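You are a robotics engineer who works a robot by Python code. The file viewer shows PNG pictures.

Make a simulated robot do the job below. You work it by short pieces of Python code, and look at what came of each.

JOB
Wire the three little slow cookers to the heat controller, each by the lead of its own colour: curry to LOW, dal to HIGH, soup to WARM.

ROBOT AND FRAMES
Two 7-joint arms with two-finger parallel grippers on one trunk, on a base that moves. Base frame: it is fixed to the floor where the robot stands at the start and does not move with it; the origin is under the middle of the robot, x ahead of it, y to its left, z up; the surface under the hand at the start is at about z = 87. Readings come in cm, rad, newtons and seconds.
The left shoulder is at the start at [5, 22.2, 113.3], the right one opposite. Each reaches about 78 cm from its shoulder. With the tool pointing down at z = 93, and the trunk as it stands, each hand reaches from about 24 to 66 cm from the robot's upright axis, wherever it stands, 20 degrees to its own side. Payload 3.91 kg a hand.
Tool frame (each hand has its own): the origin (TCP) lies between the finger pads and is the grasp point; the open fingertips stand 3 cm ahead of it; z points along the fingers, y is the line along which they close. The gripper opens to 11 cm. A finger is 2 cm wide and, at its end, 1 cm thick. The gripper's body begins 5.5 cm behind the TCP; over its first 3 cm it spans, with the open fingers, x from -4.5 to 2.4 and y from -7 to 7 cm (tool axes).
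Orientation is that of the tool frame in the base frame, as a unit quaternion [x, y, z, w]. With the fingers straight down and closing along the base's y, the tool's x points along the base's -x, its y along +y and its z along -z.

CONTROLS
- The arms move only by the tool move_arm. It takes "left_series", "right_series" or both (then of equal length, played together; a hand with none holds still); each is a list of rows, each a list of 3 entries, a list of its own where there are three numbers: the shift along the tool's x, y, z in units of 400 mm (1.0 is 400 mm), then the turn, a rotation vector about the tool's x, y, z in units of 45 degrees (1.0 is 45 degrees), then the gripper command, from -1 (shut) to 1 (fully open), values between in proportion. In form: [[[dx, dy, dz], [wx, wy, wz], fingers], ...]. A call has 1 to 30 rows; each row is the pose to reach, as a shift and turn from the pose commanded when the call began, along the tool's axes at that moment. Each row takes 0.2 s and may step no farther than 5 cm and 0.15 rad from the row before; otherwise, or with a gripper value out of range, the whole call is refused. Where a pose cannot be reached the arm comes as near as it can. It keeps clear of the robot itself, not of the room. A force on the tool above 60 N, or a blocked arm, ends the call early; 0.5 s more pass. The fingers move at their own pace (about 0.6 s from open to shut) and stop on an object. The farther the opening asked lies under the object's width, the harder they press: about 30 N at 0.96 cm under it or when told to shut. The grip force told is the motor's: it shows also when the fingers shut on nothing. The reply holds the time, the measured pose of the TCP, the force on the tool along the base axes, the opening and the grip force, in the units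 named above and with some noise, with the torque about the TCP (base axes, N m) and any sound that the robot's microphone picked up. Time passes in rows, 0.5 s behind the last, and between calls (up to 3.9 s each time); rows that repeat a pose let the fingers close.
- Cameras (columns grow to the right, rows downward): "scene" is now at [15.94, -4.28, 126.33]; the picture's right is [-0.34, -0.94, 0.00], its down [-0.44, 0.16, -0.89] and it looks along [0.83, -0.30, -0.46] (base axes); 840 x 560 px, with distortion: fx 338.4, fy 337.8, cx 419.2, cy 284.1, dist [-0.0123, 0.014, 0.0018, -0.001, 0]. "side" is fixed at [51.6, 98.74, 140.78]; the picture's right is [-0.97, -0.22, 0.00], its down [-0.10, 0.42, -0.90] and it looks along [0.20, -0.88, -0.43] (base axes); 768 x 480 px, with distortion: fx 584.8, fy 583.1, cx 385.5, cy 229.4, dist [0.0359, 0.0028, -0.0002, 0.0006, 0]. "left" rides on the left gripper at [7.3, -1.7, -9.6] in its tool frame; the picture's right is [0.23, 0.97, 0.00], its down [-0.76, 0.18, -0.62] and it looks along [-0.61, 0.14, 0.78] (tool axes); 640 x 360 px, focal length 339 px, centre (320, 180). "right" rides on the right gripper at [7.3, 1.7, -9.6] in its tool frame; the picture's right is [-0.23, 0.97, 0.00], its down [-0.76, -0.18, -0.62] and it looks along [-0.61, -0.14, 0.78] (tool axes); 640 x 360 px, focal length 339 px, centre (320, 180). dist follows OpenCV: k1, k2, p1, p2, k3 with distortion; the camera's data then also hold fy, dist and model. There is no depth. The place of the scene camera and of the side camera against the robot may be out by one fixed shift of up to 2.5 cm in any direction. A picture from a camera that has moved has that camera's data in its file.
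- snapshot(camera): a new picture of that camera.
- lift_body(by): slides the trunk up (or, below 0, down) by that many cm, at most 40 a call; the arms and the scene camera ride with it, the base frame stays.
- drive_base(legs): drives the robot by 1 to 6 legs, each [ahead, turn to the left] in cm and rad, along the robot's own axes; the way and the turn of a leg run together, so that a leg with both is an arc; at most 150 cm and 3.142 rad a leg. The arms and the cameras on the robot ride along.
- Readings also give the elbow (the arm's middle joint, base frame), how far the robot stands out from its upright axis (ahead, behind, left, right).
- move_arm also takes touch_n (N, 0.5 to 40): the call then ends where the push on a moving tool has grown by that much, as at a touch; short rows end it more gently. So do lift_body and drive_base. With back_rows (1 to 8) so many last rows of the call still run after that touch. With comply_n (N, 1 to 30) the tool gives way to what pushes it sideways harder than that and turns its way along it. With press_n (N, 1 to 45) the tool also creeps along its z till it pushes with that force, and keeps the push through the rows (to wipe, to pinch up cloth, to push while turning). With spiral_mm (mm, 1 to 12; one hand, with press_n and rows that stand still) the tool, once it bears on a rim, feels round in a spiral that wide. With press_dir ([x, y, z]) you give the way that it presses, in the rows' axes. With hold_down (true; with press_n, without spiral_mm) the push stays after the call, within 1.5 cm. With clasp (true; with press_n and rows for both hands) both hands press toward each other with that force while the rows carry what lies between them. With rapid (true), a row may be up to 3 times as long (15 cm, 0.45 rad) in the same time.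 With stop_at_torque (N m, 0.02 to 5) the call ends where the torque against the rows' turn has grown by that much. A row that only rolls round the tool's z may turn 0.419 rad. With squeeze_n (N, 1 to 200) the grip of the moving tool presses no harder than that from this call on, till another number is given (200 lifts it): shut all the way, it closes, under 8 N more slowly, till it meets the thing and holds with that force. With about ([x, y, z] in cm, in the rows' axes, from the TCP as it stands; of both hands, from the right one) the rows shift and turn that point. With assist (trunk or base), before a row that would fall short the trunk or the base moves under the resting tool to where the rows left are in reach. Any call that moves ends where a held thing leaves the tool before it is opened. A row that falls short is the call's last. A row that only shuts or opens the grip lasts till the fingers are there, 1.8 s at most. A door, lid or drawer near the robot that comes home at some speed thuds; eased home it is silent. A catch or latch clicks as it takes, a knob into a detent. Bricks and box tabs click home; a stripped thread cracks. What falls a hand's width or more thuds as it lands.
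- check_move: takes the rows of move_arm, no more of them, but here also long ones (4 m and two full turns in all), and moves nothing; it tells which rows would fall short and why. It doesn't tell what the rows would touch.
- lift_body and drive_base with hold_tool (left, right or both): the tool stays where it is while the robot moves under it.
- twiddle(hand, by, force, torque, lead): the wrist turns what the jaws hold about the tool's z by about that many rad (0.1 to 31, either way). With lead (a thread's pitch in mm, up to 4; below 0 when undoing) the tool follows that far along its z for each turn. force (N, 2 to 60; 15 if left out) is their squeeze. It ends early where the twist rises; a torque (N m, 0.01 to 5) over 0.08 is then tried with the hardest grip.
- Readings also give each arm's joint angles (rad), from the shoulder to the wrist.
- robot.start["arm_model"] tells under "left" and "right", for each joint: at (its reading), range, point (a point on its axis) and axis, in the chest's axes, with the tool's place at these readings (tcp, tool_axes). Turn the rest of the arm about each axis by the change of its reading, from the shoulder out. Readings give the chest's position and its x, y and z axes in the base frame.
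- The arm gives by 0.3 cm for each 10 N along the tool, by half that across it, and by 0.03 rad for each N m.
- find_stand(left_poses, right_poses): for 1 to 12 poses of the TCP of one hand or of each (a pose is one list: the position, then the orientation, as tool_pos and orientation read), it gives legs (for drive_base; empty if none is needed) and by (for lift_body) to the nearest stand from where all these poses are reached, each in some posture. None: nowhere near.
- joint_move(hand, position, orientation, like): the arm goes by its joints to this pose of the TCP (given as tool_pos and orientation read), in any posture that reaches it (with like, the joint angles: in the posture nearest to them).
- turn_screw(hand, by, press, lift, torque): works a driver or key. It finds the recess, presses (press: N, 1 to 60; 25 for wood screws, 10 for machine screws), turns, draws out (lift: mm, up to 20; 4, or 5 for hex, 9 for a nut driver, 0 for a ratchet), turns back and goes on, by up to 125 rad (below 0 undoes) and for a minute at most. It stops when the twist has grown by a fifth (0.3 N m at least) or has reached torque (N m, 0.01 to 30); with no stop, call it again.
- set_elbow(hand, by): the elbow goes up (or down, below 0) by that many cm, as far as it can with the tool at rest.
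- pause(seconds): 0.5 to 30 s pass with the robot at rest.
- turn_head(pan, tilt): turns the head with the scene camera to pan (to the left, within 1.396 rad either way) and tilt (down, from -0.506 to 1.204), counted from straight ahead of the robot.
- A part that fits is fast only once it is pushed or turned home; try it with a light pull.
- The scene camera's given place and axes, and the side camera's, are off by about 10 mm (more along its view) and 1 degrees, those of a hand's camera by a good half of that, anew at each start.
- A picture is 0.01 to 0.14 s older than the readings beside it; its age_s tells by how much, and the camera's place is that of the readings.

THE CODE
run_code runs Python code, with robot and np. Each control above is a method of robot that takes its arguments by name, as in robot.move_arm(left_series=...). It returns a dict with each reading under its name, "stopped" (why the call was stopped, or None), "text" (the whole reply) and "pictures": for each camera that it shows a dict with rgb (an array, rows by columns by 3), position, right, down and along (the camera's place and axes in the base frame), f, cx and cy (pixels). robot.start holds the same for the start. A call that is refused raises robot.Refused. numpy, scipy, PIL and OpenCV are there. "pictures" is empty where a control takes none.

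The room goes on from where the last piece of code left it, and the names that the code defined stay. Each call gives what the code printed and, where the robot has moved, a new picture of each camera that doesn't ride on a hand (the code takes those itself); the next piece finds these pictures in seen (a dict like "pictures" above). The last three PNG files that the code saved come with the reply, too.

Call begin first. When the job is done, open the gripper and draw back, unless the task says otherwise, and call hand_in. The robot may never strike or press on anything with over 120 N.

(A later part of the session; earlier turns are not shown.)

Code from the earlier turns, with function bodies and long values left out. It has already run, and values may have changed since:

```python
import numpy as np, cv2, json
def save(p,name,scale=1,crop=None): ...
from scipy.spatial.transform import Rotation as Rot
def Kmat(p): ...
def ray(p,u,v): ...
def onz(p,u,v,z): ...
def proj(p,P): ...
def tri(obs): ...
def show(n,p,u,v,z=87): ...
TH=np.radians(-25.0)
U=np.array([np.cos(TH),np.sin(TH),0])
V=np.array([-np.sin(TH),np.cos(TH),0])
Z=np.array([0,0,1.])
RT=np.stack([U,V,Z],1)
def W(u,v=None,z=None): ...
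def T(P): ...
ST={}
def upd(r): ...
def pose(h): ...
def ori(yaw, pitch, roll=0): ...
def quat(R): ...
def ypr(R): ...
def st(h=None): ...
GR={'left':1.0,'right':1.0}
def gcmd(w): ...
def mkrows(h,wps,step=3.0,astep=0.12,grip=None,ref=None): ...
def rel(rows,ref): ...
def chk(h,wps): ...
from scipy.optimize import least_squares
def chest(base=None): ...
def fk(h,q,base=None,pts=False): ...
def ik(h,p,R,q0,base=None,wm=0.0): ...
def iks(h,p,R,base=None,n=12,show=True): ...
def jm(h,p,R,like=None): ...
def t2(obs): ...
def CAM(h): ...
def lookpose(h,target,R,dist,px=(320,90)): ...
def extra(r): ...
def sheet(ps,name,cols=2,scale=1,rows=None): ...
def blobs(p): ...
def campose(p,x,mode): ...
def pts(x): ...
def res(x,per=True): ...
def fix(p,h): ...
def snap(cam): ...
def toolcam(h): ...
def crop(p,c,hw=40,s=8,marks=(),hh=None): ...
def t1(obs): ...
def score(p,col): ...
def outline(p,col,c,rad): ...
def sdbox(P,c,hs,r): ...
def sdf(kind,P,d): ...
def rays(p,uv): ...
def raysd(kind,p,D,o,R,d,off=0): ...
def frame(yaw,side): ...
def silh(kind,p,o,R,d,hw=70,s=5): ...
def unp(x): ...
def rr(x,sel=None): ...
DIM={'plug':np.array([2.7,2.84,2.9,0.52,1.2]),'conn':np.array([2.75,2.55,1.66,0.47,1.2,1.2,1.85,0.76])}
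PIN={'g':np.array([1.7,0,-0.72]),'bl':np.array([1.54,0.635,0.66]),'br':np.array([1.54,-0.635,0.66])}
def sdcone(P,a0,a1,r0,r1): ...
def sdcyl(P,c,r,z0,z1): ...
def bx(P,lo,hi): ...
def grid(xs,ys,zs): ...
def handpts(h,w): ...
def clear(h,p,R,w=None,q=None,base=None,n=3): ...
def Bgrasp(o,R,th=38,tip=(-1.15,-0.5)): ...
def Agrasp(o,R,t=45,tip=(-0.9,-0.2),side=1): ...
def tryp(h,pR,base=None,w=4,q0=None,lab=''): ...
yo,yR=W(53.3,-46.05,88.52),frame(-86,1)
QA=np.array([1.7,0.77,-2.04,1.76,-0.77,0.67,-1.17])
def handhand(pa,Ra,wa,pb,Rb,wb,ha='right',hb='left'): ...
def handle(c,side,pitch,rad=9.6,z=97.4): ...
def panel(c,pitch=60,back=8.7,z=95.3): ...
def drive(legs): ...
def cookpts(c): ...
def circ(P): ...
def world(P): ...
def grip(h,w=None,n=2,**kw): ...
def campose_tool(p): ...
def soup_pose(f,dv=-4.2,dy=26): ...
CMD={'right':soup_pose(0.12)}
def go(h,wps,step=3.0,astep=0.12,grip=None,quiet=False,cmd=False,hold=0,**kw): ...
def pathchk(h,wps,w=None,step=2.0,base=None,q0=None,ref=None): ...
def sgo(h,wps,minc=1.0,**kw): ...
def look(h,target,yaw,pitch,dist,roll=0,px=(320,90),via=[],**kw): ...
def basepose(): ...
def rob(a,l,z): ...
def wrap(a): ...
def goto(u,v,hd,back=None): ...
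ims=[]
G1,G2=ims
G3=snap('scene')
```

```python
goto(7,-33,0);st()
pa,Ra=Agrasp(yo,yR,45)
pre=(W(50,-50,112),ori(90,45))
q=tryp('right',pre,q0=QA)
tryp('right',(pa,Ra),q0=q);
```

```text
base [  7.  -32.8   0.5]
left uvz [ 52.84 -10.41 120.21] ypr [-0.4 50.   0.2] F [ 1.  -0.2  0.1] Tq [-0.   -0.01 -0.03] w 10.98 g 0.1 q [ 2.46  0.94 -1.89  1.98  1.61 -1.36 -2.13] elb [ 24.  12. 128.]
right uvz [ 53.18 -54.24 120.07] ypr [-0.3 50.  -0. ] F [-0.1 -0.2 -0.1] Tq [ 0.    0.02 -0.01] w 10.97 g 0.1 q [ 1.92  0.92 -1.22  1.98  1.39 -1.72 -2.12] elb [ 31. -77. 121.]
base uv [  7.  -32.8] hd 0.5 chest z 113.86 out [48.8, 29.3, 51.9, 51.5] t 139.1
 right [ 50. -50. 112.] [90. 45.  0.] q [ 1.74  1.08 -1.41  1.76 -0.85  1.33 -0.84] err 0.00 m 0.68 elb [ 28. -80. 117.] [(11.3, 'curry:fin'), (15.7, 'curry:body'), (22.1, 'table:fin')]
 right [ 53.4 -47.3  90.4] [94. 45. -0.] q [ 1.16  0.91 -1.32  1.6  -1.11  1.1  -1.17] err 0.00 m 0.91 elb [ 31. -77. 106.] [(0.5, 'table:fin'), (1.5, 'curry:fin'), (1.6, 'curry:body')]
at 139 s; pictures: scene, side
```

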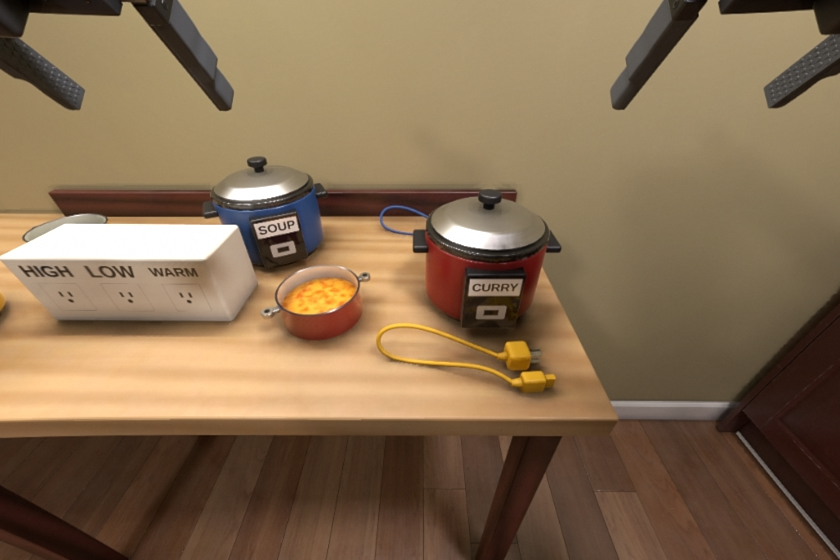

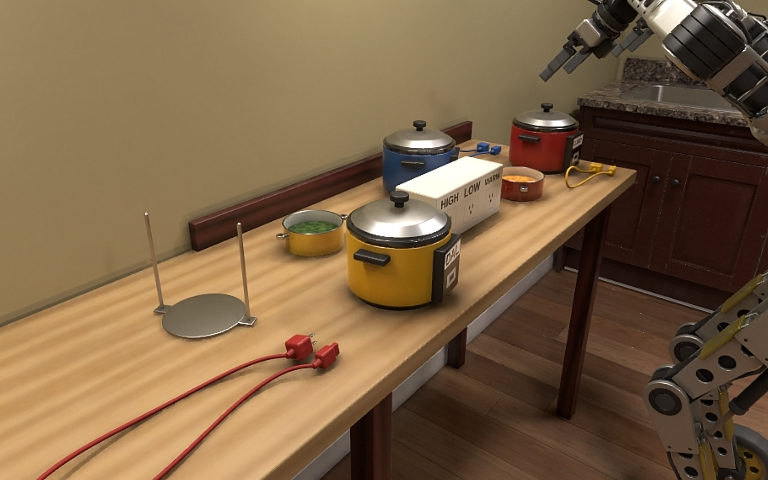

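```python
def fitobj(kind,col,views,o,R,table=False,others=(),man=None,ths=(0.6,0.3,0.12),prior=(3,0.5),masks=None,verbose=True):
    d=DIM[kind];Ds=[]
    for i,p in enumerate(views):
        c=o-R[:,0]*1.2;dist=np.linalg.norm(c-p['position'])
        ol=outline(p,col,proj(p,c),5*p['f']/dist)
        if masks: ol=ol[masks[i](ol)]
        D=rays(p,ol)
        for k2,o2,R2 in others: D=D[raysd(k2,p,D,o2,R2,DIM[k2])>0.15]
        Ds.append(D)
    def un(x): return o+x[:3],Rot.from_rotvec(x[3:6]).as_matrix()@R
    def rr(x,sel=None):
        a,B=un(x);r=[raysd(kind,p,D if sel is None else D[sel[i]],a,B,d,0 if i==0 else x[3+3*i:6+3*i]) for i,(p,D) in enumerate(zip(views,Ds))]
        if sel is None: return r
        r=[v/0.06 for v in r]+[x[:3]/prior[0],x[3:6]/prior[1],x[6:]/0.03]
        if table: r+=[x[2:3]/0.01,x[3:5]/0.002]
        if man:
            for i,k,uv in man: r.append((proj(views[i],a+B@PIN[k])-uv)/0.3)
        return np.concatenate(r)
    x=np.zeros(3+3*len(views))
    for th in ths:
        sel=[np.abs(a)<th for a in rr(x)]
        s=least_squares(rr,x,args=(sel,),loss='cauchy' if th<0.35 else 'soft_l1',max_nfev=20,x_scale=0.1);x=s.x
    a,B=un(x);r=np.concatenate([v[s_] for v,s_ in zip(rr(x),sel)])
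    if verbose: print(kind,'at',T(a).round(2),'yaw/pitch/roll',oyr(B),'n',len(r),'rms %.3f'%r.std(),'off',x[6:].round(2))
    return a,B
def oyr(B): return Rot.from_matrix(RT.T@B).as_euler('ZYX',degrees=True).round(1)
def centroid_shift(kind,col,p,o,R,rng=2.0):
    # coarse search in the table plane
    c=o-R[:,0]*1.2;ol=outline(p,col,proj(p,c),6*p['f']/np.linalg.norm(c-p['position']));D=rays(p,ol[::2]);best=(-1,o)
    for a in np.arange(-rng,rng+.01,0.25):
        for b in np.arange(-rng,rng+.01,0.25):
            oo=o+a*U+b*V;n=np.exp(-(raysd(kind,p,D,oo,R,DIM[kind])/0.15)**2).sum()
            if n>best[0]: best=(n,oo)
    return best[1]
jm('right',W(48,-50,117),ori(90,45),q)
sgo('right',[(W(51,-50,103),ori(94,40))],grip=gcmd(7))
robot.pause(seconds=0.5);H1=snap('right')
sgo('right',[(pa-6*Ra[:,2],Ra)],minc=1.0)
robot.pause(seconds=0.5);H2=snap('right')
co,cR=W(49.6,-47.05,88.38),frame(-86,1)
yo1,yR1=fitobj('plug','yellow',[H2,H1],centroid_shift('plug','yellow',H2,yo,yR,1.0),yR,table=True)
co1,cR1=fitobj('conn','yellow',[H2,H1],co+yo1-yo,cR,table=True)
sheet([silh('plug',p,yo1,yR1,DIM['plug'],60,4) for p in(H1,H2)]+[silh('conn',p,co1,cR1,DIM['conn'],60,4) for p in(H1,H2)],'fit.png',4)
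save(H2,'h.png',2,(0,0,640,260))
```

```text
>> None []
right uvz [ 48.04 -49.89 117.  ] ypr [89.7 45.2  0. ] F [0.3 0.4 0.1] Tq [-0.05 -0.03  0.  ] w 10.97 g 0.1 q [ 1.79  1.07 -1.3   1.77 -0.82  1.42 -0.72] elb [ 28. -80. 118.]
path right err 0.00 margin 0.63 [(4.7, 'curry:fin'), (8.7, 'curry:body'), (13.2, 'table:fin'), (14.7, 'curry:cam')] qend [ 1.39  1.08 -1.29  1.74 -0.89  1.23 -1.08]
right uvz [ 51.04 -49.94 102.92] ypr [94.  39.9 -0. ] F [0.1 0.2 0.1] Tq [-0.01  0.02 -0.02] w 7.0 g 0.1 q [ 1.44  1.08 -1.36  1.73 -0.86  1.21 -1.1 ] elb [ 28. -80. 112.]
path right err 0.00 margin 0.78 [(2.5, 'curry:fin'), (4.5, 'curry:body'), (4.8, 'table:fin'), (7.7, 'curry:cam')] qend [ 1.25  1.   -1.32  1.59 -1.02  1.21 -1.21]
right uvz [ 53.59 -51.61  94.83] ypr [94.3 44.8  0.1] F [ 0.2 -0.1  0.1] Tq [-0.   -0.01  0.02] w 7.0 g 0.0 q [ 1.33  1.01 -1.44  1.58 -0.96  1.18 -1.25] elb [ 29. -79. 110.]
plug at [ 53.76 -45.96  88.52] yaw/pitch/roll [-86.3   3.6  88.6] n 214 rms 0.038 off [ 0.01 -0.2  -0.  ]
conn at [ 50.   -46.96  88.37] yaw/pitch/roll [-85.2   0.   90. ] n 222 rms 0.036 off [ 0.04 -0.21  0.  ]
at 147 s; pictures: scene, side, fit.png, h.png
```

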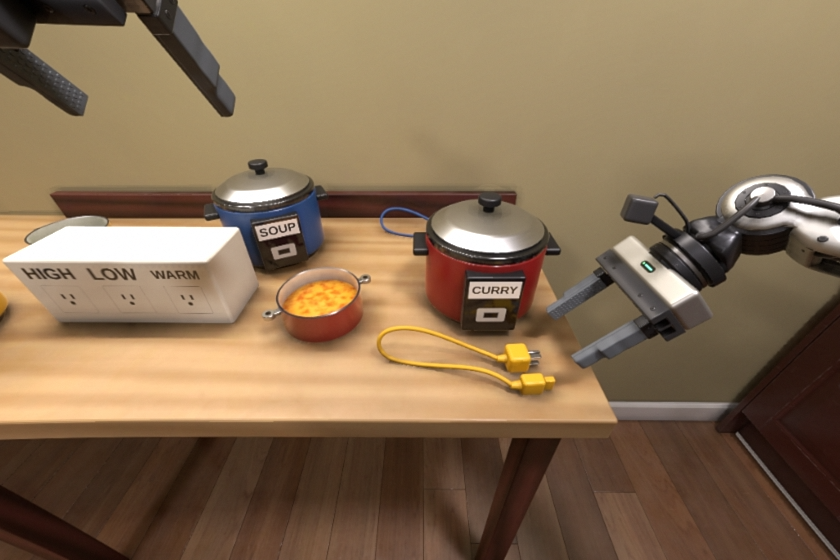

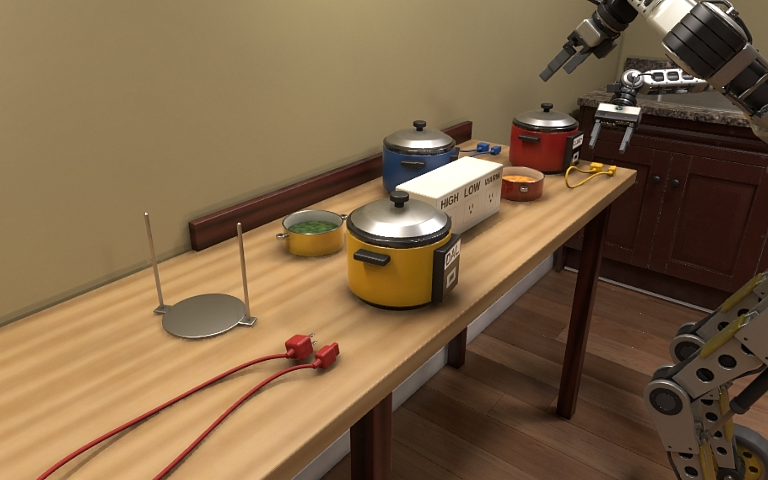

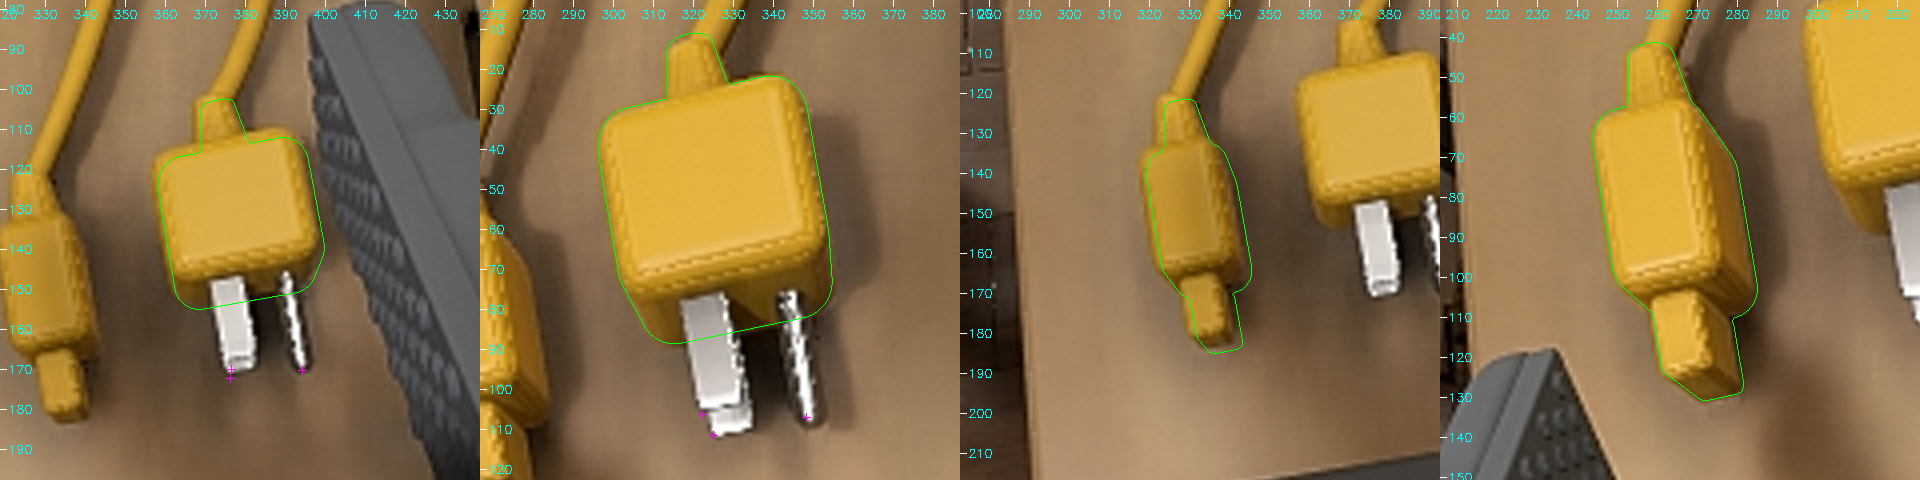

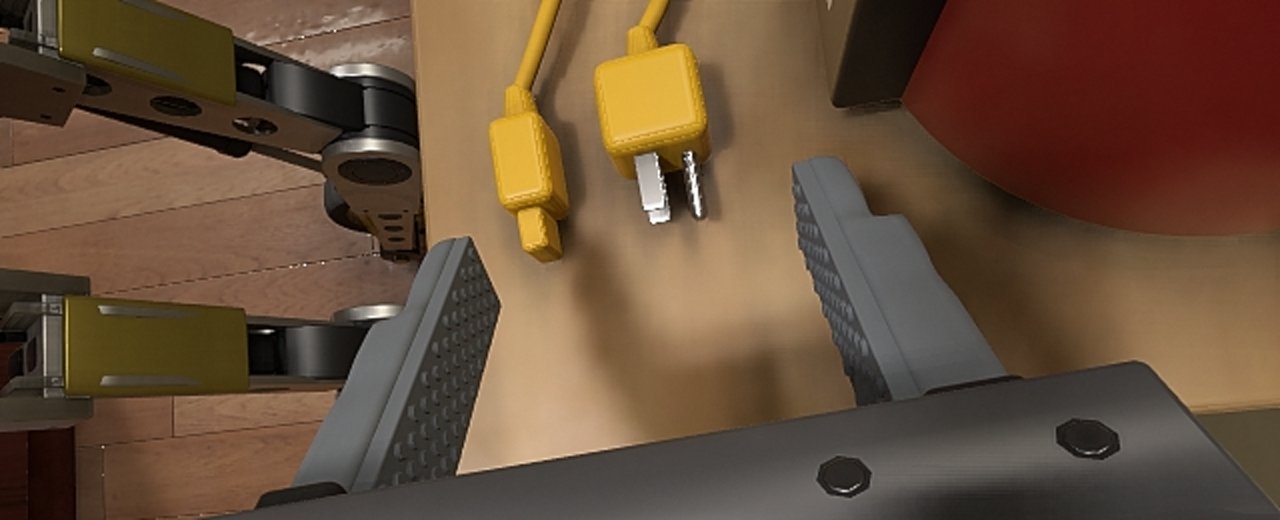

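```python
def go(h,wps,step=3.0,astep=0.12,grip=None,quiet=False,cmd=False,hold=0,ref=None,**kw):
    if grip is not None: GR[h]=grip
    if ref is None: ref=CMD[h] if cmd else pose(h)
    rows=mkrows(h,wps,step,astep,ref=ref);rows+=[rows[-1]]*hold
    while rows:
        ch,rows=rows[:30],rows[30:]
        r=upd(robot.move_arm(**{h+'_series':rel(ch,ref)},**kw))
        ref=ch[-1][:2];CMD[h]=ref
        e=extra(r)
        if e or r['stopped']: print('>>',r['stopped'],e)
        if r['stopped']: CMD[h]=pose(h);break
    if not quiet: st(h)
    return r
def intool(p,o,R):
    P,Rt=campose_tool(p);return Rt.T@(o-P),Rt.T@R
def fromtool(p,o,R):
    P,Rt=campose_tool(p);return P+Rt@o,Rt@R
def toolin(p,o,R):
    # fingertip centre and tool axes in the object's frame
    P,Rt=campose_tool(p);return R.T@(P+3*Rt[:,2]-o),R.T@Rt
yR1=frame(-86.3,1);yo1,yR1=fitobj('plug','yellow',[H2],yo1,yR1,table=True,prior=(3,0.03))
yR1=frame(oyr(yR1)[0],1)
pa,Ra=Agrasp(yo1,yR1,45);pa=pa+0.23*U
grip('right',3.9,2)
go('right',[(pa-3*Ra[:,2],Ra)],ref=campose_tool(H2),step=1.5)
robot.pause(seconds=0.5);H3=snap('right')
yo2,yR2=fitobj('plug','yellow',[H3],yo1,yR1,table=True,prior=(3,0.03));print(toolin(H3,yo2,yR2)[0])
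save(silh('plug',H3,yo2,yR2,DIM['plug'],100,4),'h.png')
```

```text
plug at [ 53.77 -45.91  88.51] yaw/pitch/roll [-86.   0.  90.] n 125 rms 0.034 off []
right uvz [ 54.24 -49.28  92.54] ypr [93.8 45.   0.1] F [ 0.   0.  -0.6] Tq [ 0.02  0.01 -0.02] w 3.86 g 0.1 q [ 1.3   0.95 -1.45  1.56 -1.    1.11 -1.24] elb [ 31. -78. 109.]
plug at [ 53.8  -45.88  88.51] yaw/pitch/roll [-86.4   4.4  88.3] n 142 rms 0.033 off []
[ 1.034  1.942 -0.082]
at 150 s; pictures: scene, side, h.png
```

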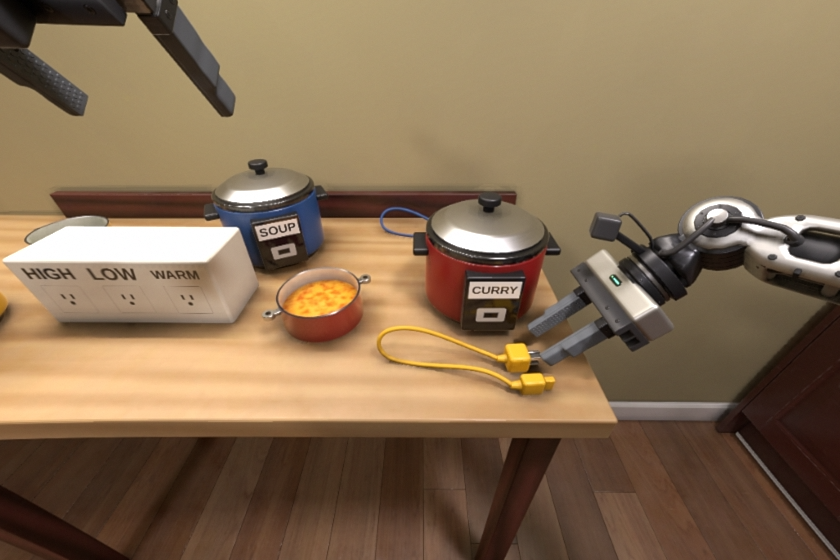

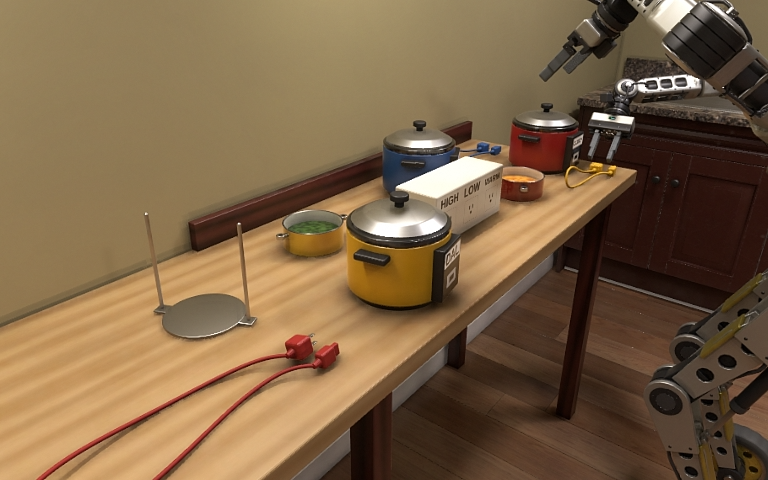

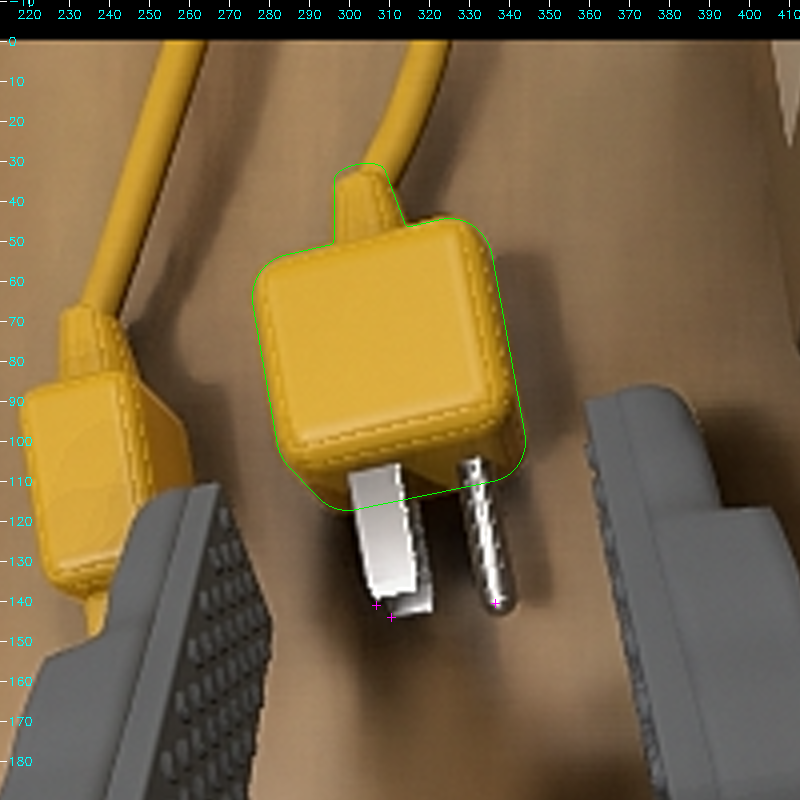

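```python
def fitobj(kind,col,views,o,R,table=False,others=(),man=None,ths=(0.6,0.3,0.12),prior=(3,0.5),masks=None,verbose=True,extra_res=None):
    d=DIM[kind];Ds=[]
    for i,p in enumerate(views):
        c=o-R[:,0]*1.2;dist=np.linalg.norm(c-p['position'])
        ol=outline(p,col,proj(p,c),5*p['f']/dist)
        if masks: ol=ol[masks[i](ol)]
        D=rays(p,ol)
        for k2,o2,R2 in others: D=D[raysd(k2,p,D,o2,R2,DIM[k2])>0.15]
        Ds.append(D)
    def un(x): return o+x[:3],Rot.from_rotvec(x[3:6]).as_matrix()@R
    def rr(x,sel=None,th=None):
        a,B=un(x);r=[raysd(kind,p,D if sel is None else D[sel[i]],a,B,d,0 if i==0 else x[3+3*i:6+3*i]) for i,(p,D) in enumerate(zip(views,Ds))]
        if sel is None: return r
        c=th/2.5
        r=[np.sign(v)*c*np.sqrt(np.log1p((v/c)**2))/0.08 for v in r]+[x[:3]/prior[0],x[3:6]/prior[1],x[6:]/0.08]
        if table: r+=[x[2:3]/0.01,x[3:5]/0.002]
        if man:
            for i,k,uv in man: r.append((proj(views[i],a+B@PIN[k]-(0 if i==0 else x[3+3*i:6+3*i]))-uv)/0.3)
        if extra_res: r.append(extra_res(a,B))
        return np.concatenate(r)
    x=np.zeros(3+3*len(views))
    for th in ths:
        sel=[np.abs(a)<th for a in rr(x)]
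        s=least_squares(rr,x,args=(sel,th),max_nfev=25,x_scale=0.1);x=s.x
    a,B=un(x);r=np.concatenate([v[s_] for v,s_ in zip(rr(x),sel)])
    if verbose: print(kind,'at',T(a).round(2),'yaw/pitch/roll',oyr(B),'n',len(r),'rms %.3f'%r.std(),'off',x[6:].round(2))
    return a,B
yo2,yR2=fitobj('plug','yellow',[H3],yo1,yR1,table=True)
pa,Ra=Agrasp(yo2,yR2,45);pa=pa+0.18*U
r=go('right',[(pa,Ra)],ref=campose_tool(H3),step=0.6,touch_n=3)
H4=snap('right')
if not r['stopped']:
    grip('right',None,3);st('right');H5=snap('right')
    p,R=pose('right');go('right',[(p+Z*1.5,R)],step=0.7);H6=snap('right')
    sheet([crop(p,(320,120),90,3) for p in(H4,H5,H6)],'h.png',3)
else: save(H4,'h.png',2)
```

```text
plug at [ 53.8  -45.83  88.51] yaw/pitch/roll [-85.5   0.   90. ] n 141 rms 0.035 off []
right uvz [ 54.1  -47.3   90.47] ypr [94.4 44.9  0. ] F [-0.2  0.7 -0.2] Tq [ 0.    0.01 -0.01] w 3.86 g 0.1 q [ 1.26  0.9  -1.47  1.56 -1.02  1.06 -1.23] elb [ 32. -77. 108.]
right uvz [ 54.12 -47.3   90.48] ypr [94.8 44.9  0.2] F [-1.   0.7  0.2] Tq [ 0.01 -0.   -0.01] w 2.9 g 30.1 q [ 1.26  0.89 -1.46  1.55 -1.02  1.06 -1.23] elb [ 32. -77. 108.]
right uvz [ 54.22 -47.27  91.88] ypr [94.8 44.9  0.2] F [ 0.9 -0.2  0.1] Tq [ 0.02  0.01 -0.01] w 2.9 g 29.8 q [ 1.29  0.9  -1.45  1.57 -1.02  1.09 -1.21] elb [ 32. -77. 109.]
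at 153 s; pictures: scene, side, h.png
```

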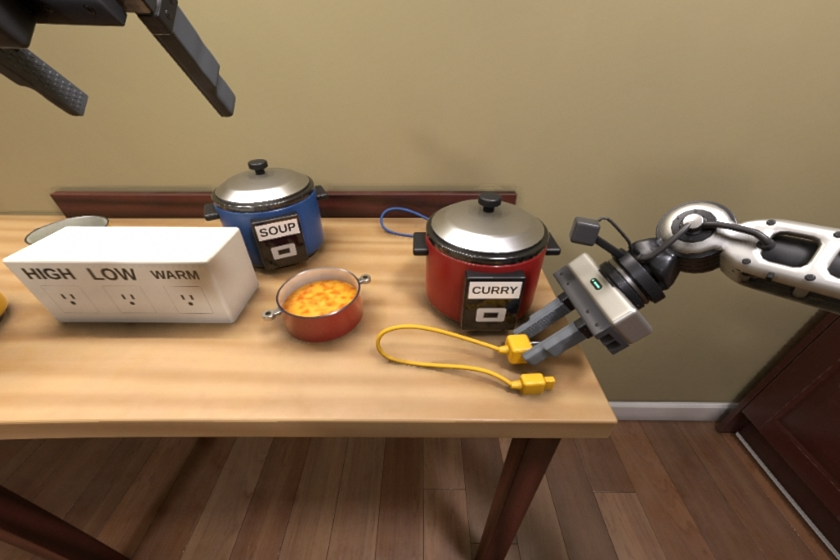

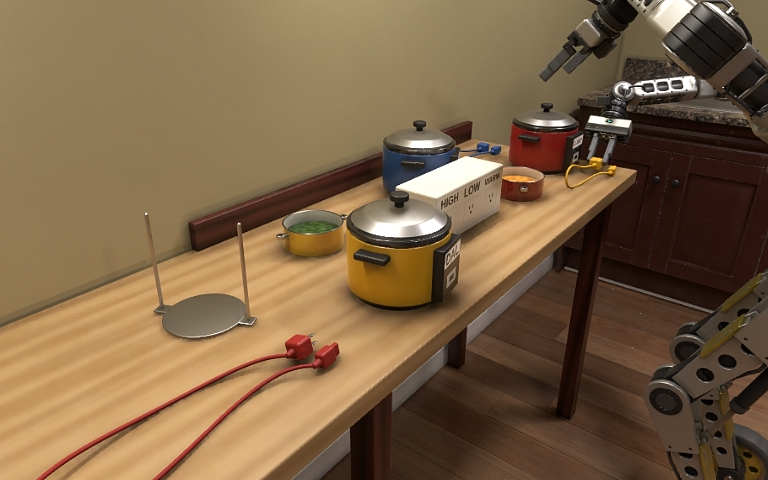

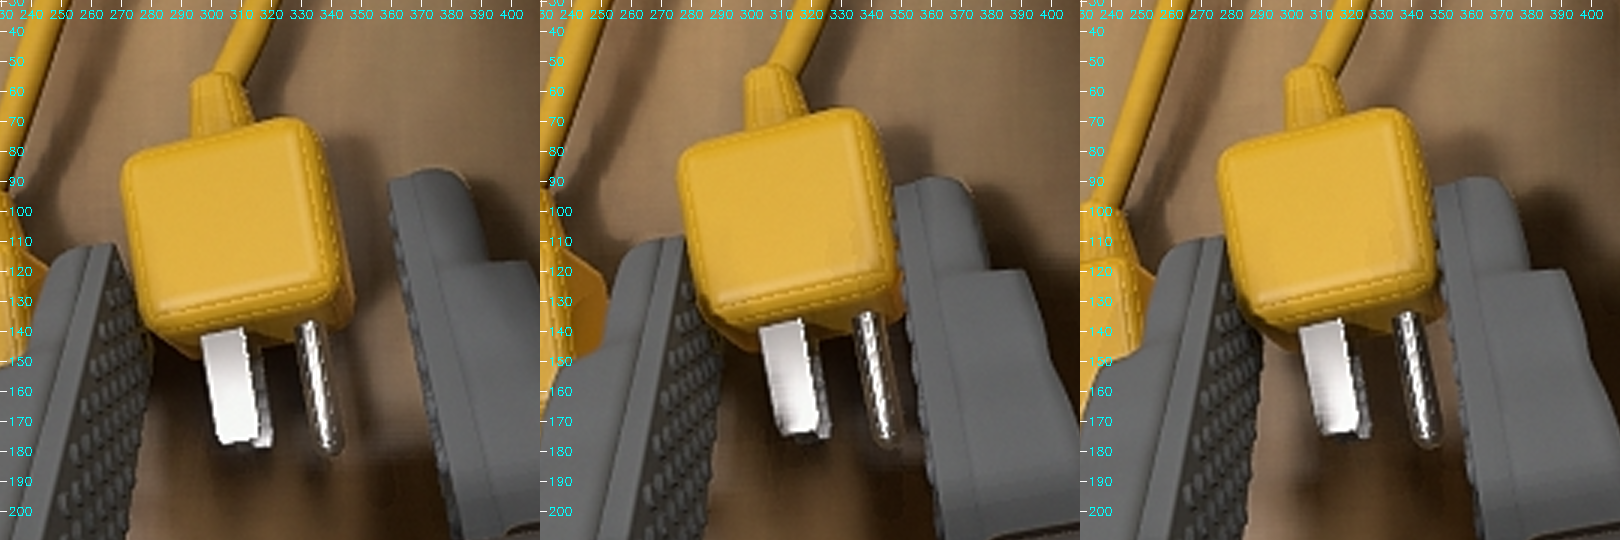

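```python
yo3,yR3=fitobj('plug','yellow',[H6],yo2+Z*1.5+0.18*U,yR2,prior=(0.5,0.05),others=[('conn',co1,cR1)])
HELD={'right':intool(H6,yo3,yR3)};print(toolin(H6,yo3,yR3))
def toolfor(h,o,R):
    a,B=HELD[h];Rt=R@B.T;return o-Rt@a,Rt
ho,hR=W(51,-43,102),frame(-95,1)
p,R=pose('right')
sgo('right',[(p+Z*4-U*0.5,R),toolfor('right',ho,hR)],step=1.2)
pb,Rb=Bgrasp(ho,hR)
wps=[(rob(42,18,112),ori(-30,25)),(pb-12*Rb[:,2],Rb)]
pathchk('left',wps+[(pb,Rb)],w=6)
upd(robot.turn_head(pan=-0.1,tilt=0.7));
```

```text
plug at [ 53.85 -45.64  89.51] yaw/pitch/roll [-86.1   3.1  88.1] n 166 rms 0.045 off []
(array([-0.643,  0.225,  0.009]), array([[-0.745, -0.016, -0.667],
       [ 0.667,  0.034, -0.745],
       [ 0.034, -0.999, -0.014]]))
path right err 0.00 margin 0.62 [(1.1, 'curry:body'), (1.5, 'curry:fin'), (3.3, 'table:fin'), (4.5, 'curry:cam')] qend [ 1.48  0.97 -1.31  1.89 -1.17  1.14 -0.64]
right uvz [ 50.97 -44.29 104.56] ypr [85.8 47.9  1.8] F [ 0.9  0.4 -0.8] Tq [-0.06 -0.02 -0.02] w 2.9 g 29.6 q [ 1.59  0.98 -1.44  1.88 -1.11  1.09 -0.66] elb [ 31. -78. 115.]
path left err 2.36 margin 0.02 [(5.7, 'curry:fin'), (7.9, 'table:body'), (9.4, 'curry:body'), (10.2, 'table:fin')] qend [ 1.6   0.52 -2.05  2.09 -0.74 -0.72 -2.49]
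at 158 s; pictures: scene, side
```

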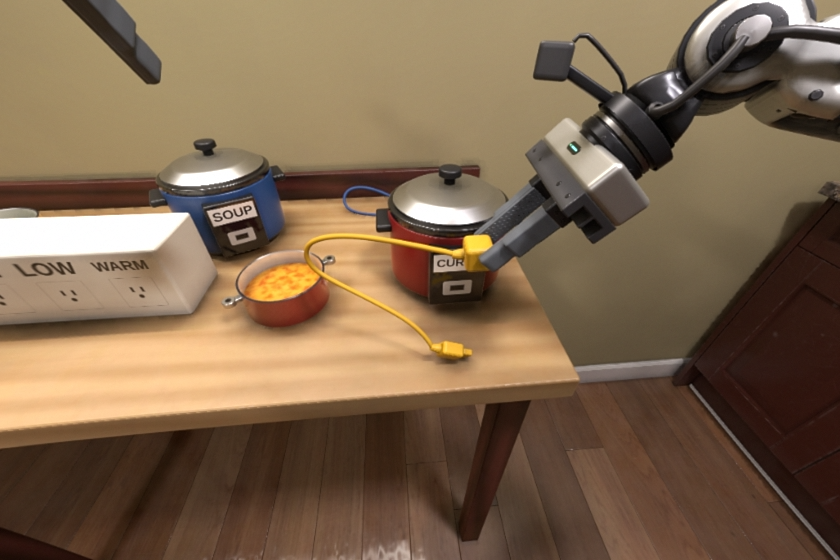

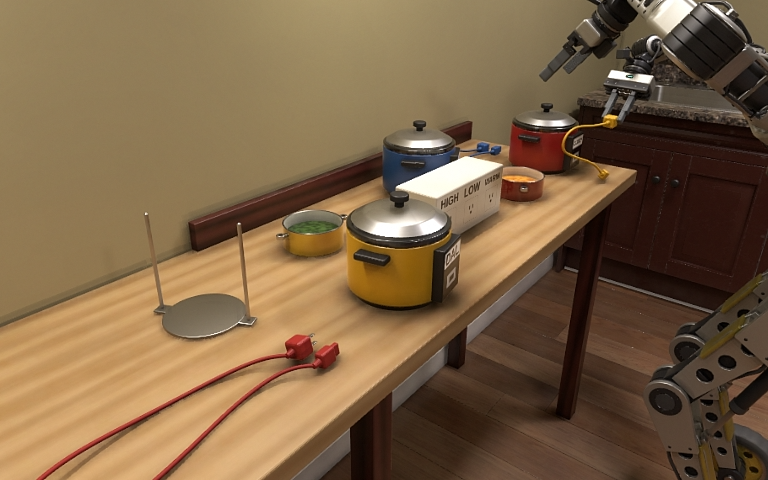

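```python
J1=look('left',(51,-36,95),-45,15,34,via=[(rob(45,15,114),ori(-25,30))],grip=gcmd(6))
J0=snap('scene');J2=snap('right');J3=snap('side')
sheet([J1,J2],'j.png',1,2,260)
save(J0,'j0.png',3,(280,200,560,400))
```

```text
path left err 7.31 margin 0.02 [(17.6, 'table:body'), (17.7, 'table:fin'), (18.0, 'rbowl:fin'), (18.2, 'ctrl:fin')] qend [ 1.82  1.4  -2.02  2.49  0.4  -0.19 -2.04]
Traceback (most recent call last):
  File "code37", line 2, in <module>
    J1=look('left',(51,-36,95),-45,15,34,via=[(rob(45,15,114),ori(-25,30))],grip=gcmd(6))
  File "code26", line 15, in look
    sgo(h,via+[(p,R)],quiet=True,**kw)
    ~~~^^^^^^^^^^^^^^^^^^^^^^^^^^^^^^^
  File "code26", line 11, in sgo
    assert c>=minc and e<0.5,'path not clear'
           ^^^^^^^^^^^^^^^^^
AssertionError: path not clear
at 158 s; pictures: none, as the robot has not moved
```

```python
b=(-1,-32.9,0.5,113.8)
tryp('right',pose('right'),b,q0=QA)
for d in(0,7,12): tryp('left',(pb-d*Rb[:,2],Rb),b)
r=upd(robot.drive_base(legs=[[-8,0]],hold_tool='right'));print(r['stopped'],extra(r));st()
J1=look('left',(51,-36,95),-45,20,31,via=[(rob(45,15,114),ori(-25,30))],grip=gcmd(6))
J0=snap('scene');J2=snap('right');J3=snap('side')
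sheet([J1,J2],'j.png',1,2,260)
save(J0,'j0.png',3,(280,180,560,380))
```

```text
right [ 51.  -44.1 104.7] [85.8 48.   1.7] q [ 1.6   0.77 -1.44  1.49 -1.06  1.18 -0.85] err 0.00 m 0.83 elb [ 27. -74. 115.] [(5.1, 'curry:fin'), (7.7, 'curry:body'), (14.6, 'table:fin')]
 left [ 50.  -39.4 102. ] [-95.   0. -90.] q [ 1.52  0.5  -1.9   1.79 -0.92 -0.45 -2.29] err 0.00 m 0.67 elb [ 31.   2. 112.] [(5.9, 'curry:fin'), (7.9, 'table:body'), (9.4, 'curry:body')]
 left [ 46.2 -33.5 102. ] [-95.   0. -90.] q [ 1.48  0.74 -1.88  2.01 -0.98 -0.43 -2.34] err 0.00 m 0.50 elb [ 27.   8. 111.] [(7.9, 'table:body'), (10.0, 'curry:fin'), (11.2, 'table:fin')]
 left [ 43.4 -29.3 102. ] [-95.   0. -90.] q [ 1.39  0.93 -1.8   2.14 -1.08 -0.36 -2.33] err 0.00 m 0.38 elb [ 22.  12. 110.] [(8.0, 'table:body'), (11.3, 'table:fin'), (13.8, 'table:wrist')]
None []
left uvz [ 44.7  -10.42 120.06] ypr [-0.4 50.   0.1] F [-0.6 -0.6  0.1] Tq [ 0.01 -0.02  0.  ] w 10.98 g 0.0 q [ 2.46  0.94 -1.9   1.98  1.61 -1.36 -2.13] elb [ 16.  13. 128.]
right uvz [ 50.87 -44.17 104.64] ypr [85.8 48.   1.7] F [-0.3 -0.3  0.5] Tq [-0.03 -0.    0.01] w 2.9 g 29.5 q [ 1.57  0.78 -1.42  1.5  -1.08  1.19 -0.84] elb [ 27. -74. 114.]
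base uv [ -1.1 -32.6] hd 0.2 chest z 113.94 out [57.1, 29.3, 51.9, 48.3] t 160.0
path left err 0.00 margin 0.09 [(16.9, 'table:fin'), (17.2, 'table:body'), (18.0, 'rbowl:fin'), (20.8, 'curry:fin')] qend [ 1.51  1.14 -1.57  2.42  0.58 -0.59 -2.11]
at 163 s; pictures: scene, side, j.png, j0.png
```

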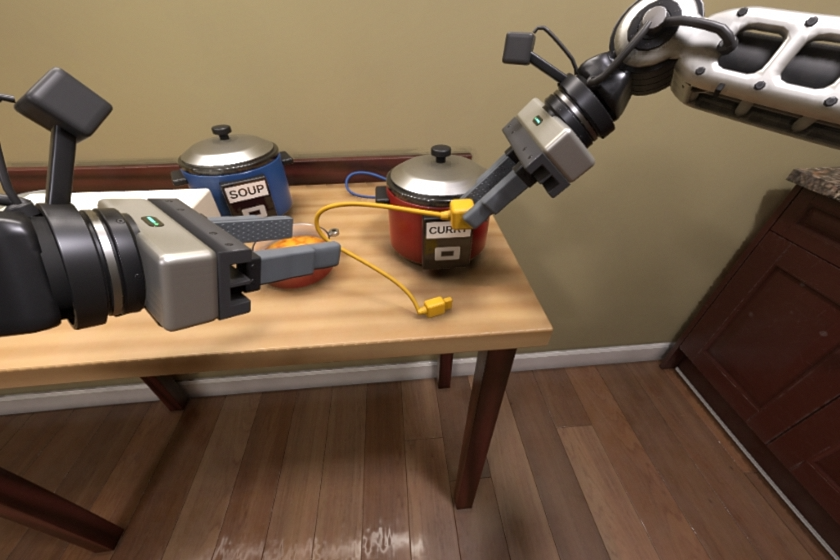

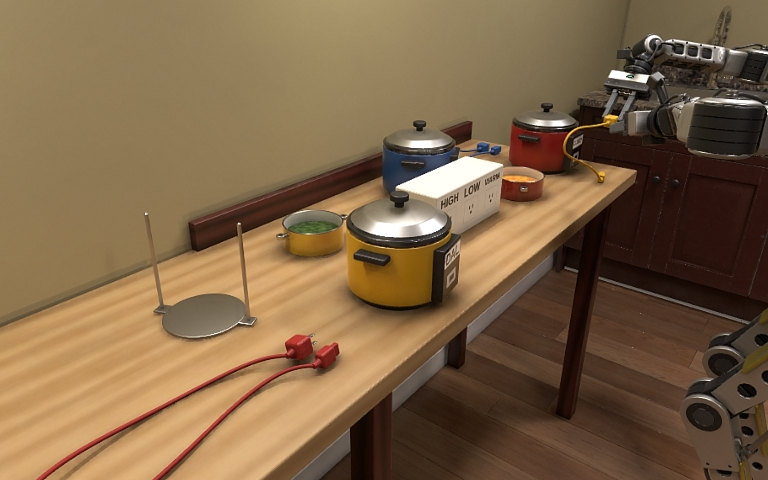

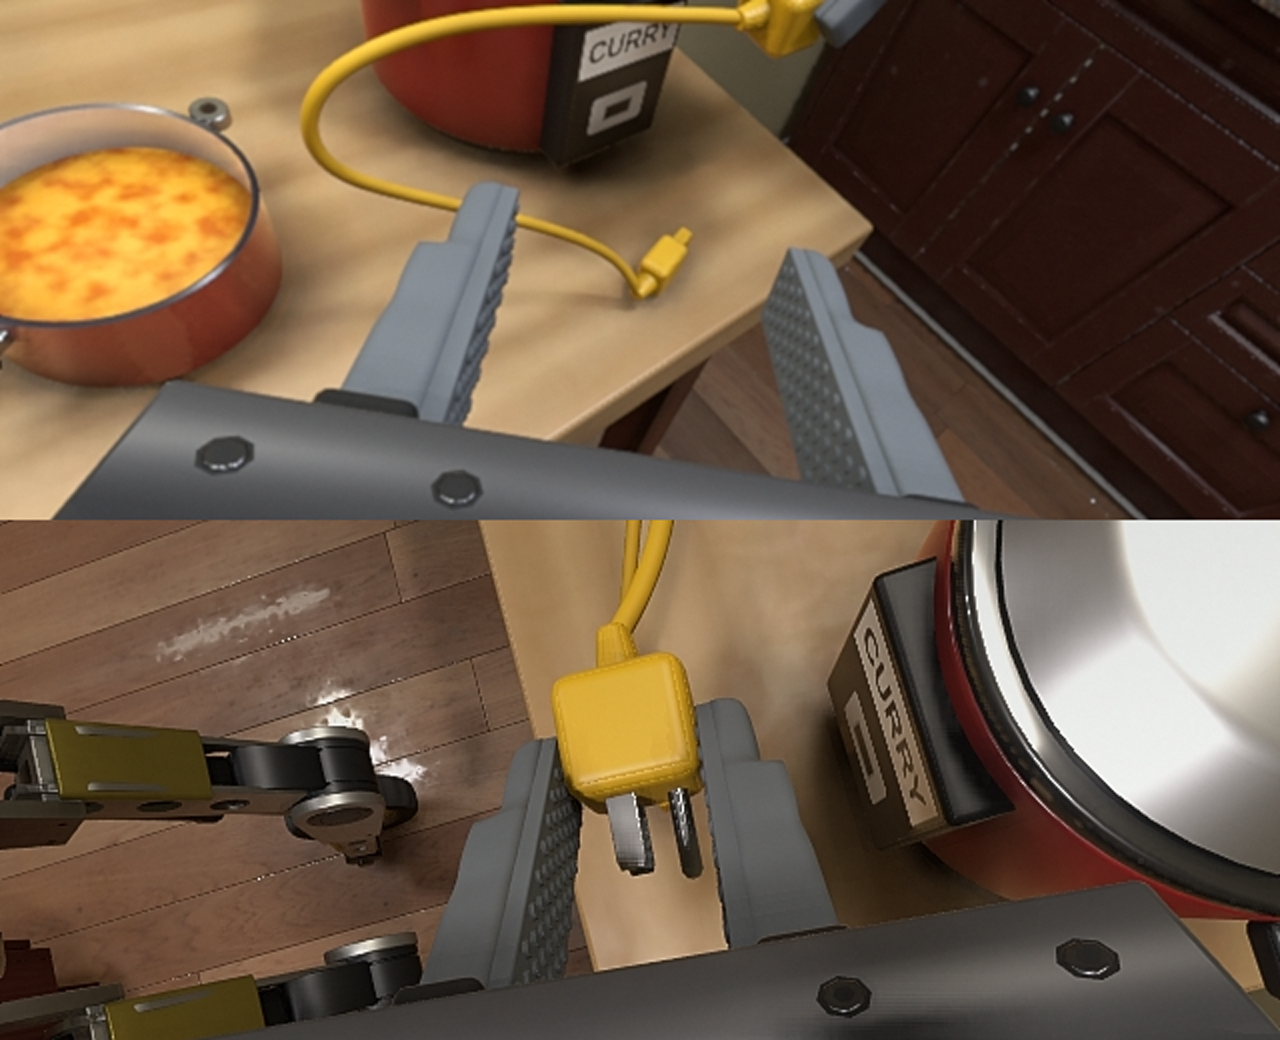

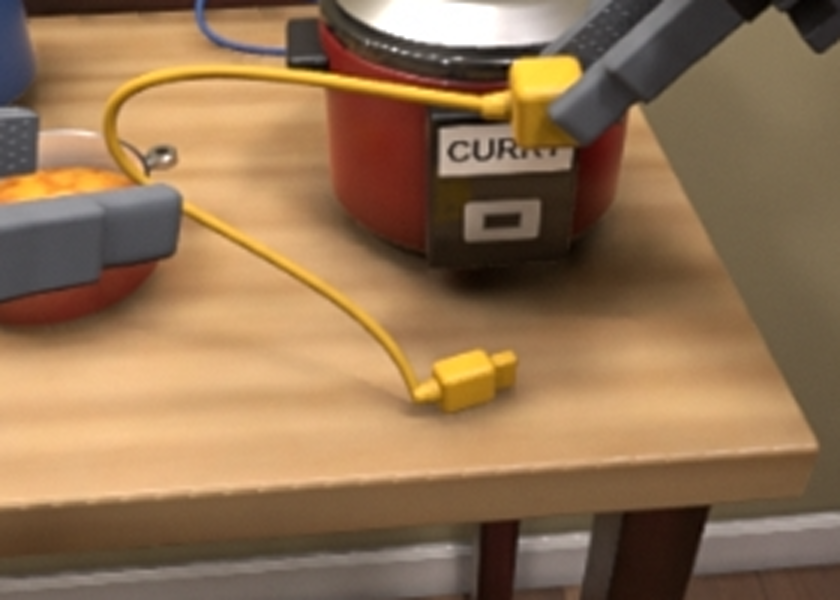

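```python
ho,hR=fromtool(J2,*HELD['right'])
pb,Rb=Bgrasp(ho,hR)
sgo('left',[(pb-14*Rb[:,2]+Z*4,Rb),(pb-6*Rb[:,2],Rb)],grip=gcmd(5),step=2)
robot.pause(seconds=0.5);K1=snap('left');K2=snap('right')
o1,R1=fitobj('plug','yellow',[K1,K2],ho,hR,prior=(1,0.08))
print(toolin(K1,o1,R1))
sheet([silh('plug',p,o1,R1,DIM['plug'],80,4) for p in(K1,K2)],'k.png')
```

```text
path left err 0.00 margin 0.09 [(8.0, 'table:body'), (9.4, 'curry:fin'), (10.8, 'table:fin'), (12.3, 'table:wrist')] qend [ 1.5   0.72 -1.89  1.98 -0.97 -0.43 -2.33]
left uvz [ 46.62 -34.13 102.18] ypr [-121.4    1.3  -89.3] F [-0.7  0.2 -0.1] Tq [-0.02  0.04 -0.03] w 4.97 g 0.0 q [ 1.47  0.72 -1.84  1.99 -0.9  -0.39 -2.4 ] elb [ 27.   8. 110.]
plug at [ 50.79 -42.83 102.01] yaw/pitch/roll [-95.8   3.6  89.3] n 224 rms 0.050 off [-0.04  0.    0.01]
(array([-5.824, -0.356,  3.128]), array([[ 0.622,  0.057,  0.781],
       [ 0.033, -0.998,  0.046],
       [ 0.782, -0.003, -0.623]]))
at 168 s; pictures: scene, side, k.png
```

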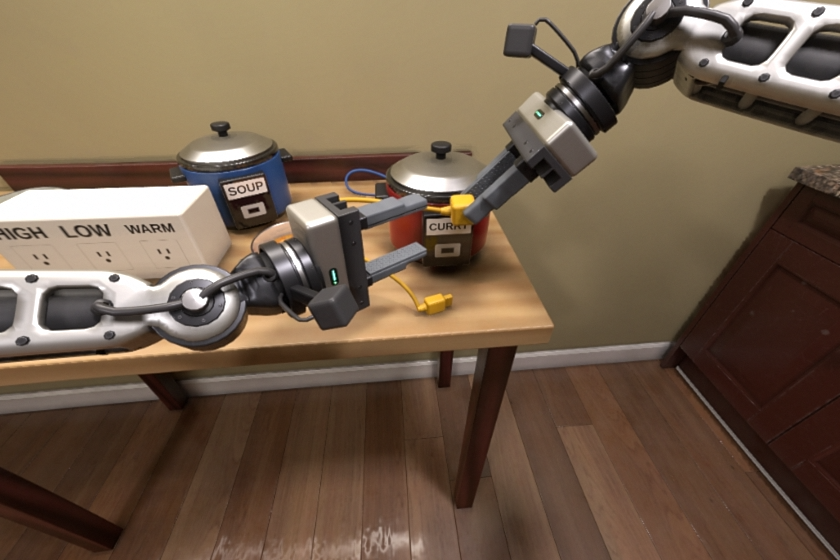

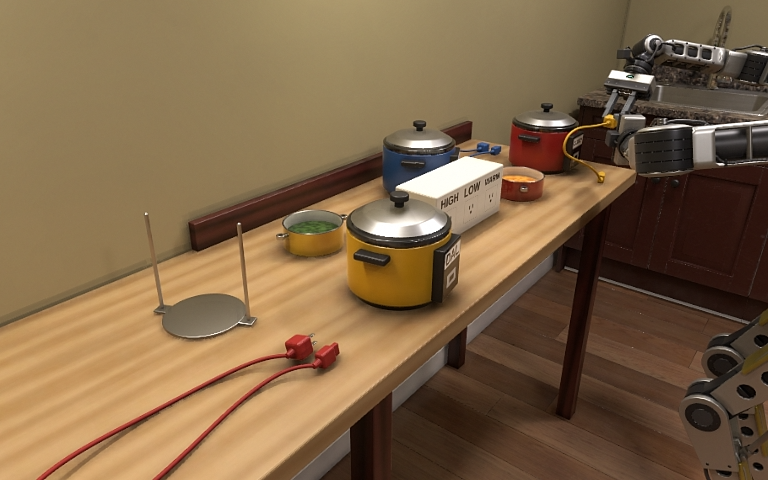

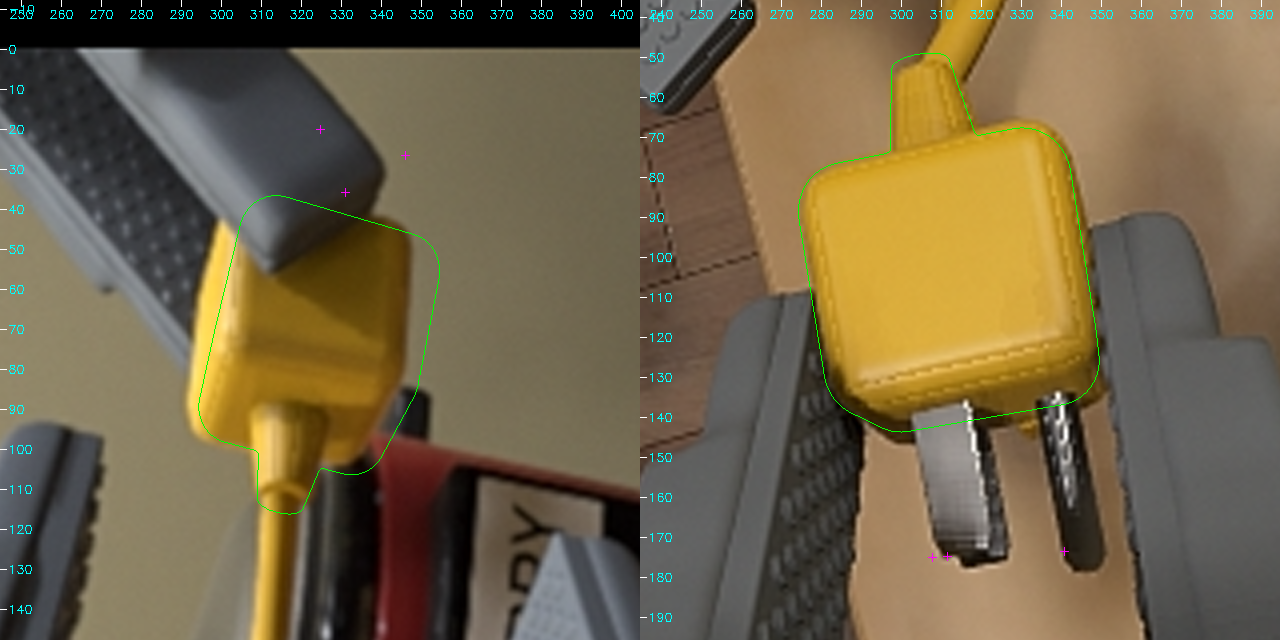

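```python
def snap(cam):
    r=upd(robot.snapshot(camera=cam)); p=r['pictures'][cam]
    if cam in('left','right'):
        p['tool']=pose(cam);p=fix(p,cam)
    p['hands']={h:(*pose(h),ST[h+'_width']) for h in('left','right')}
    if cam in('left','right'): p['hands'][cam]=(*campose_tool(p),ST[cam+'_width'])
    return p
def fingmask(p,cen,marg=0.2):
    def m(ol):
        D=rays(p,ol);t1=D@(cen-p['position']);ts=np.linspace(0.3,1,60)[None]*(t1[:,None]+0.5)
        P=p['position']+D[:,None]*ts[...,None];ok=np.ones(len(ol),bool)
        for h,(tp,tR,w) in p['hands'].items():
            Q=(P-tp)@tR;Q[...,1]=np.abs(Q[...,1])
            d=np.minimum(bx(Q,[-1,w/2,0],[1,w/2+1,3]),bx(Q,[-1.1,w/2,-5.5],[1.1,w/2+1.6,0.8])).min(1)
            ok&=d>(0.0 if h==p.get('hand') else marg)
        return ok
    return m
K1=snap('left');K2=snap('right')
HELD['right']=intool(H5,yo2+0.2*U,yR2)
ho,hR=fromtool(K2,*HELD['right']);print(T(ho),oyr(hR))
ms=[fingmask(p,ho-1.3*hR[:,0]) for p in(K1,K2)]
o1,R1=fitobj('plug','yellow',[K1,K2],ho,hR,prior=(1,0.05),masks=ms,ths=(0.4,0.25,0.12))
print(toolin(K1,o1,R1));print(toolin(K2,o1,R1))
sheet([silh('plug',p,o1,R1,DIM['plug'],80,4) for p in(K1,K2)],'k.png')
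```

```text
[ 50.956 -43.028 102.355] [-94.8  -3.1  91.5]
plug at [ 50.92 -42.99 102.47] yaw/pitch/roll [-94.5  -1.8  89.3] n 208 rms 0.062 off [ 0.01 -0.06  0.13]
(array([-6.052, -0.247,  3.141]), array([[ 0.605, -0.038,  0.795],
       [-0.025, -0.999, -0.029],
       [ 0.796, -0.003, -0.606]]))
(array([-0.798, -0.144,  0.09 ]), array([[-0.722, -0.   , -0.692],
       [ 0.691,  0.04 , -0.721],
       [ 0.028, -0.999, -0.029]]))
at 168 s; pictures: k.png
```

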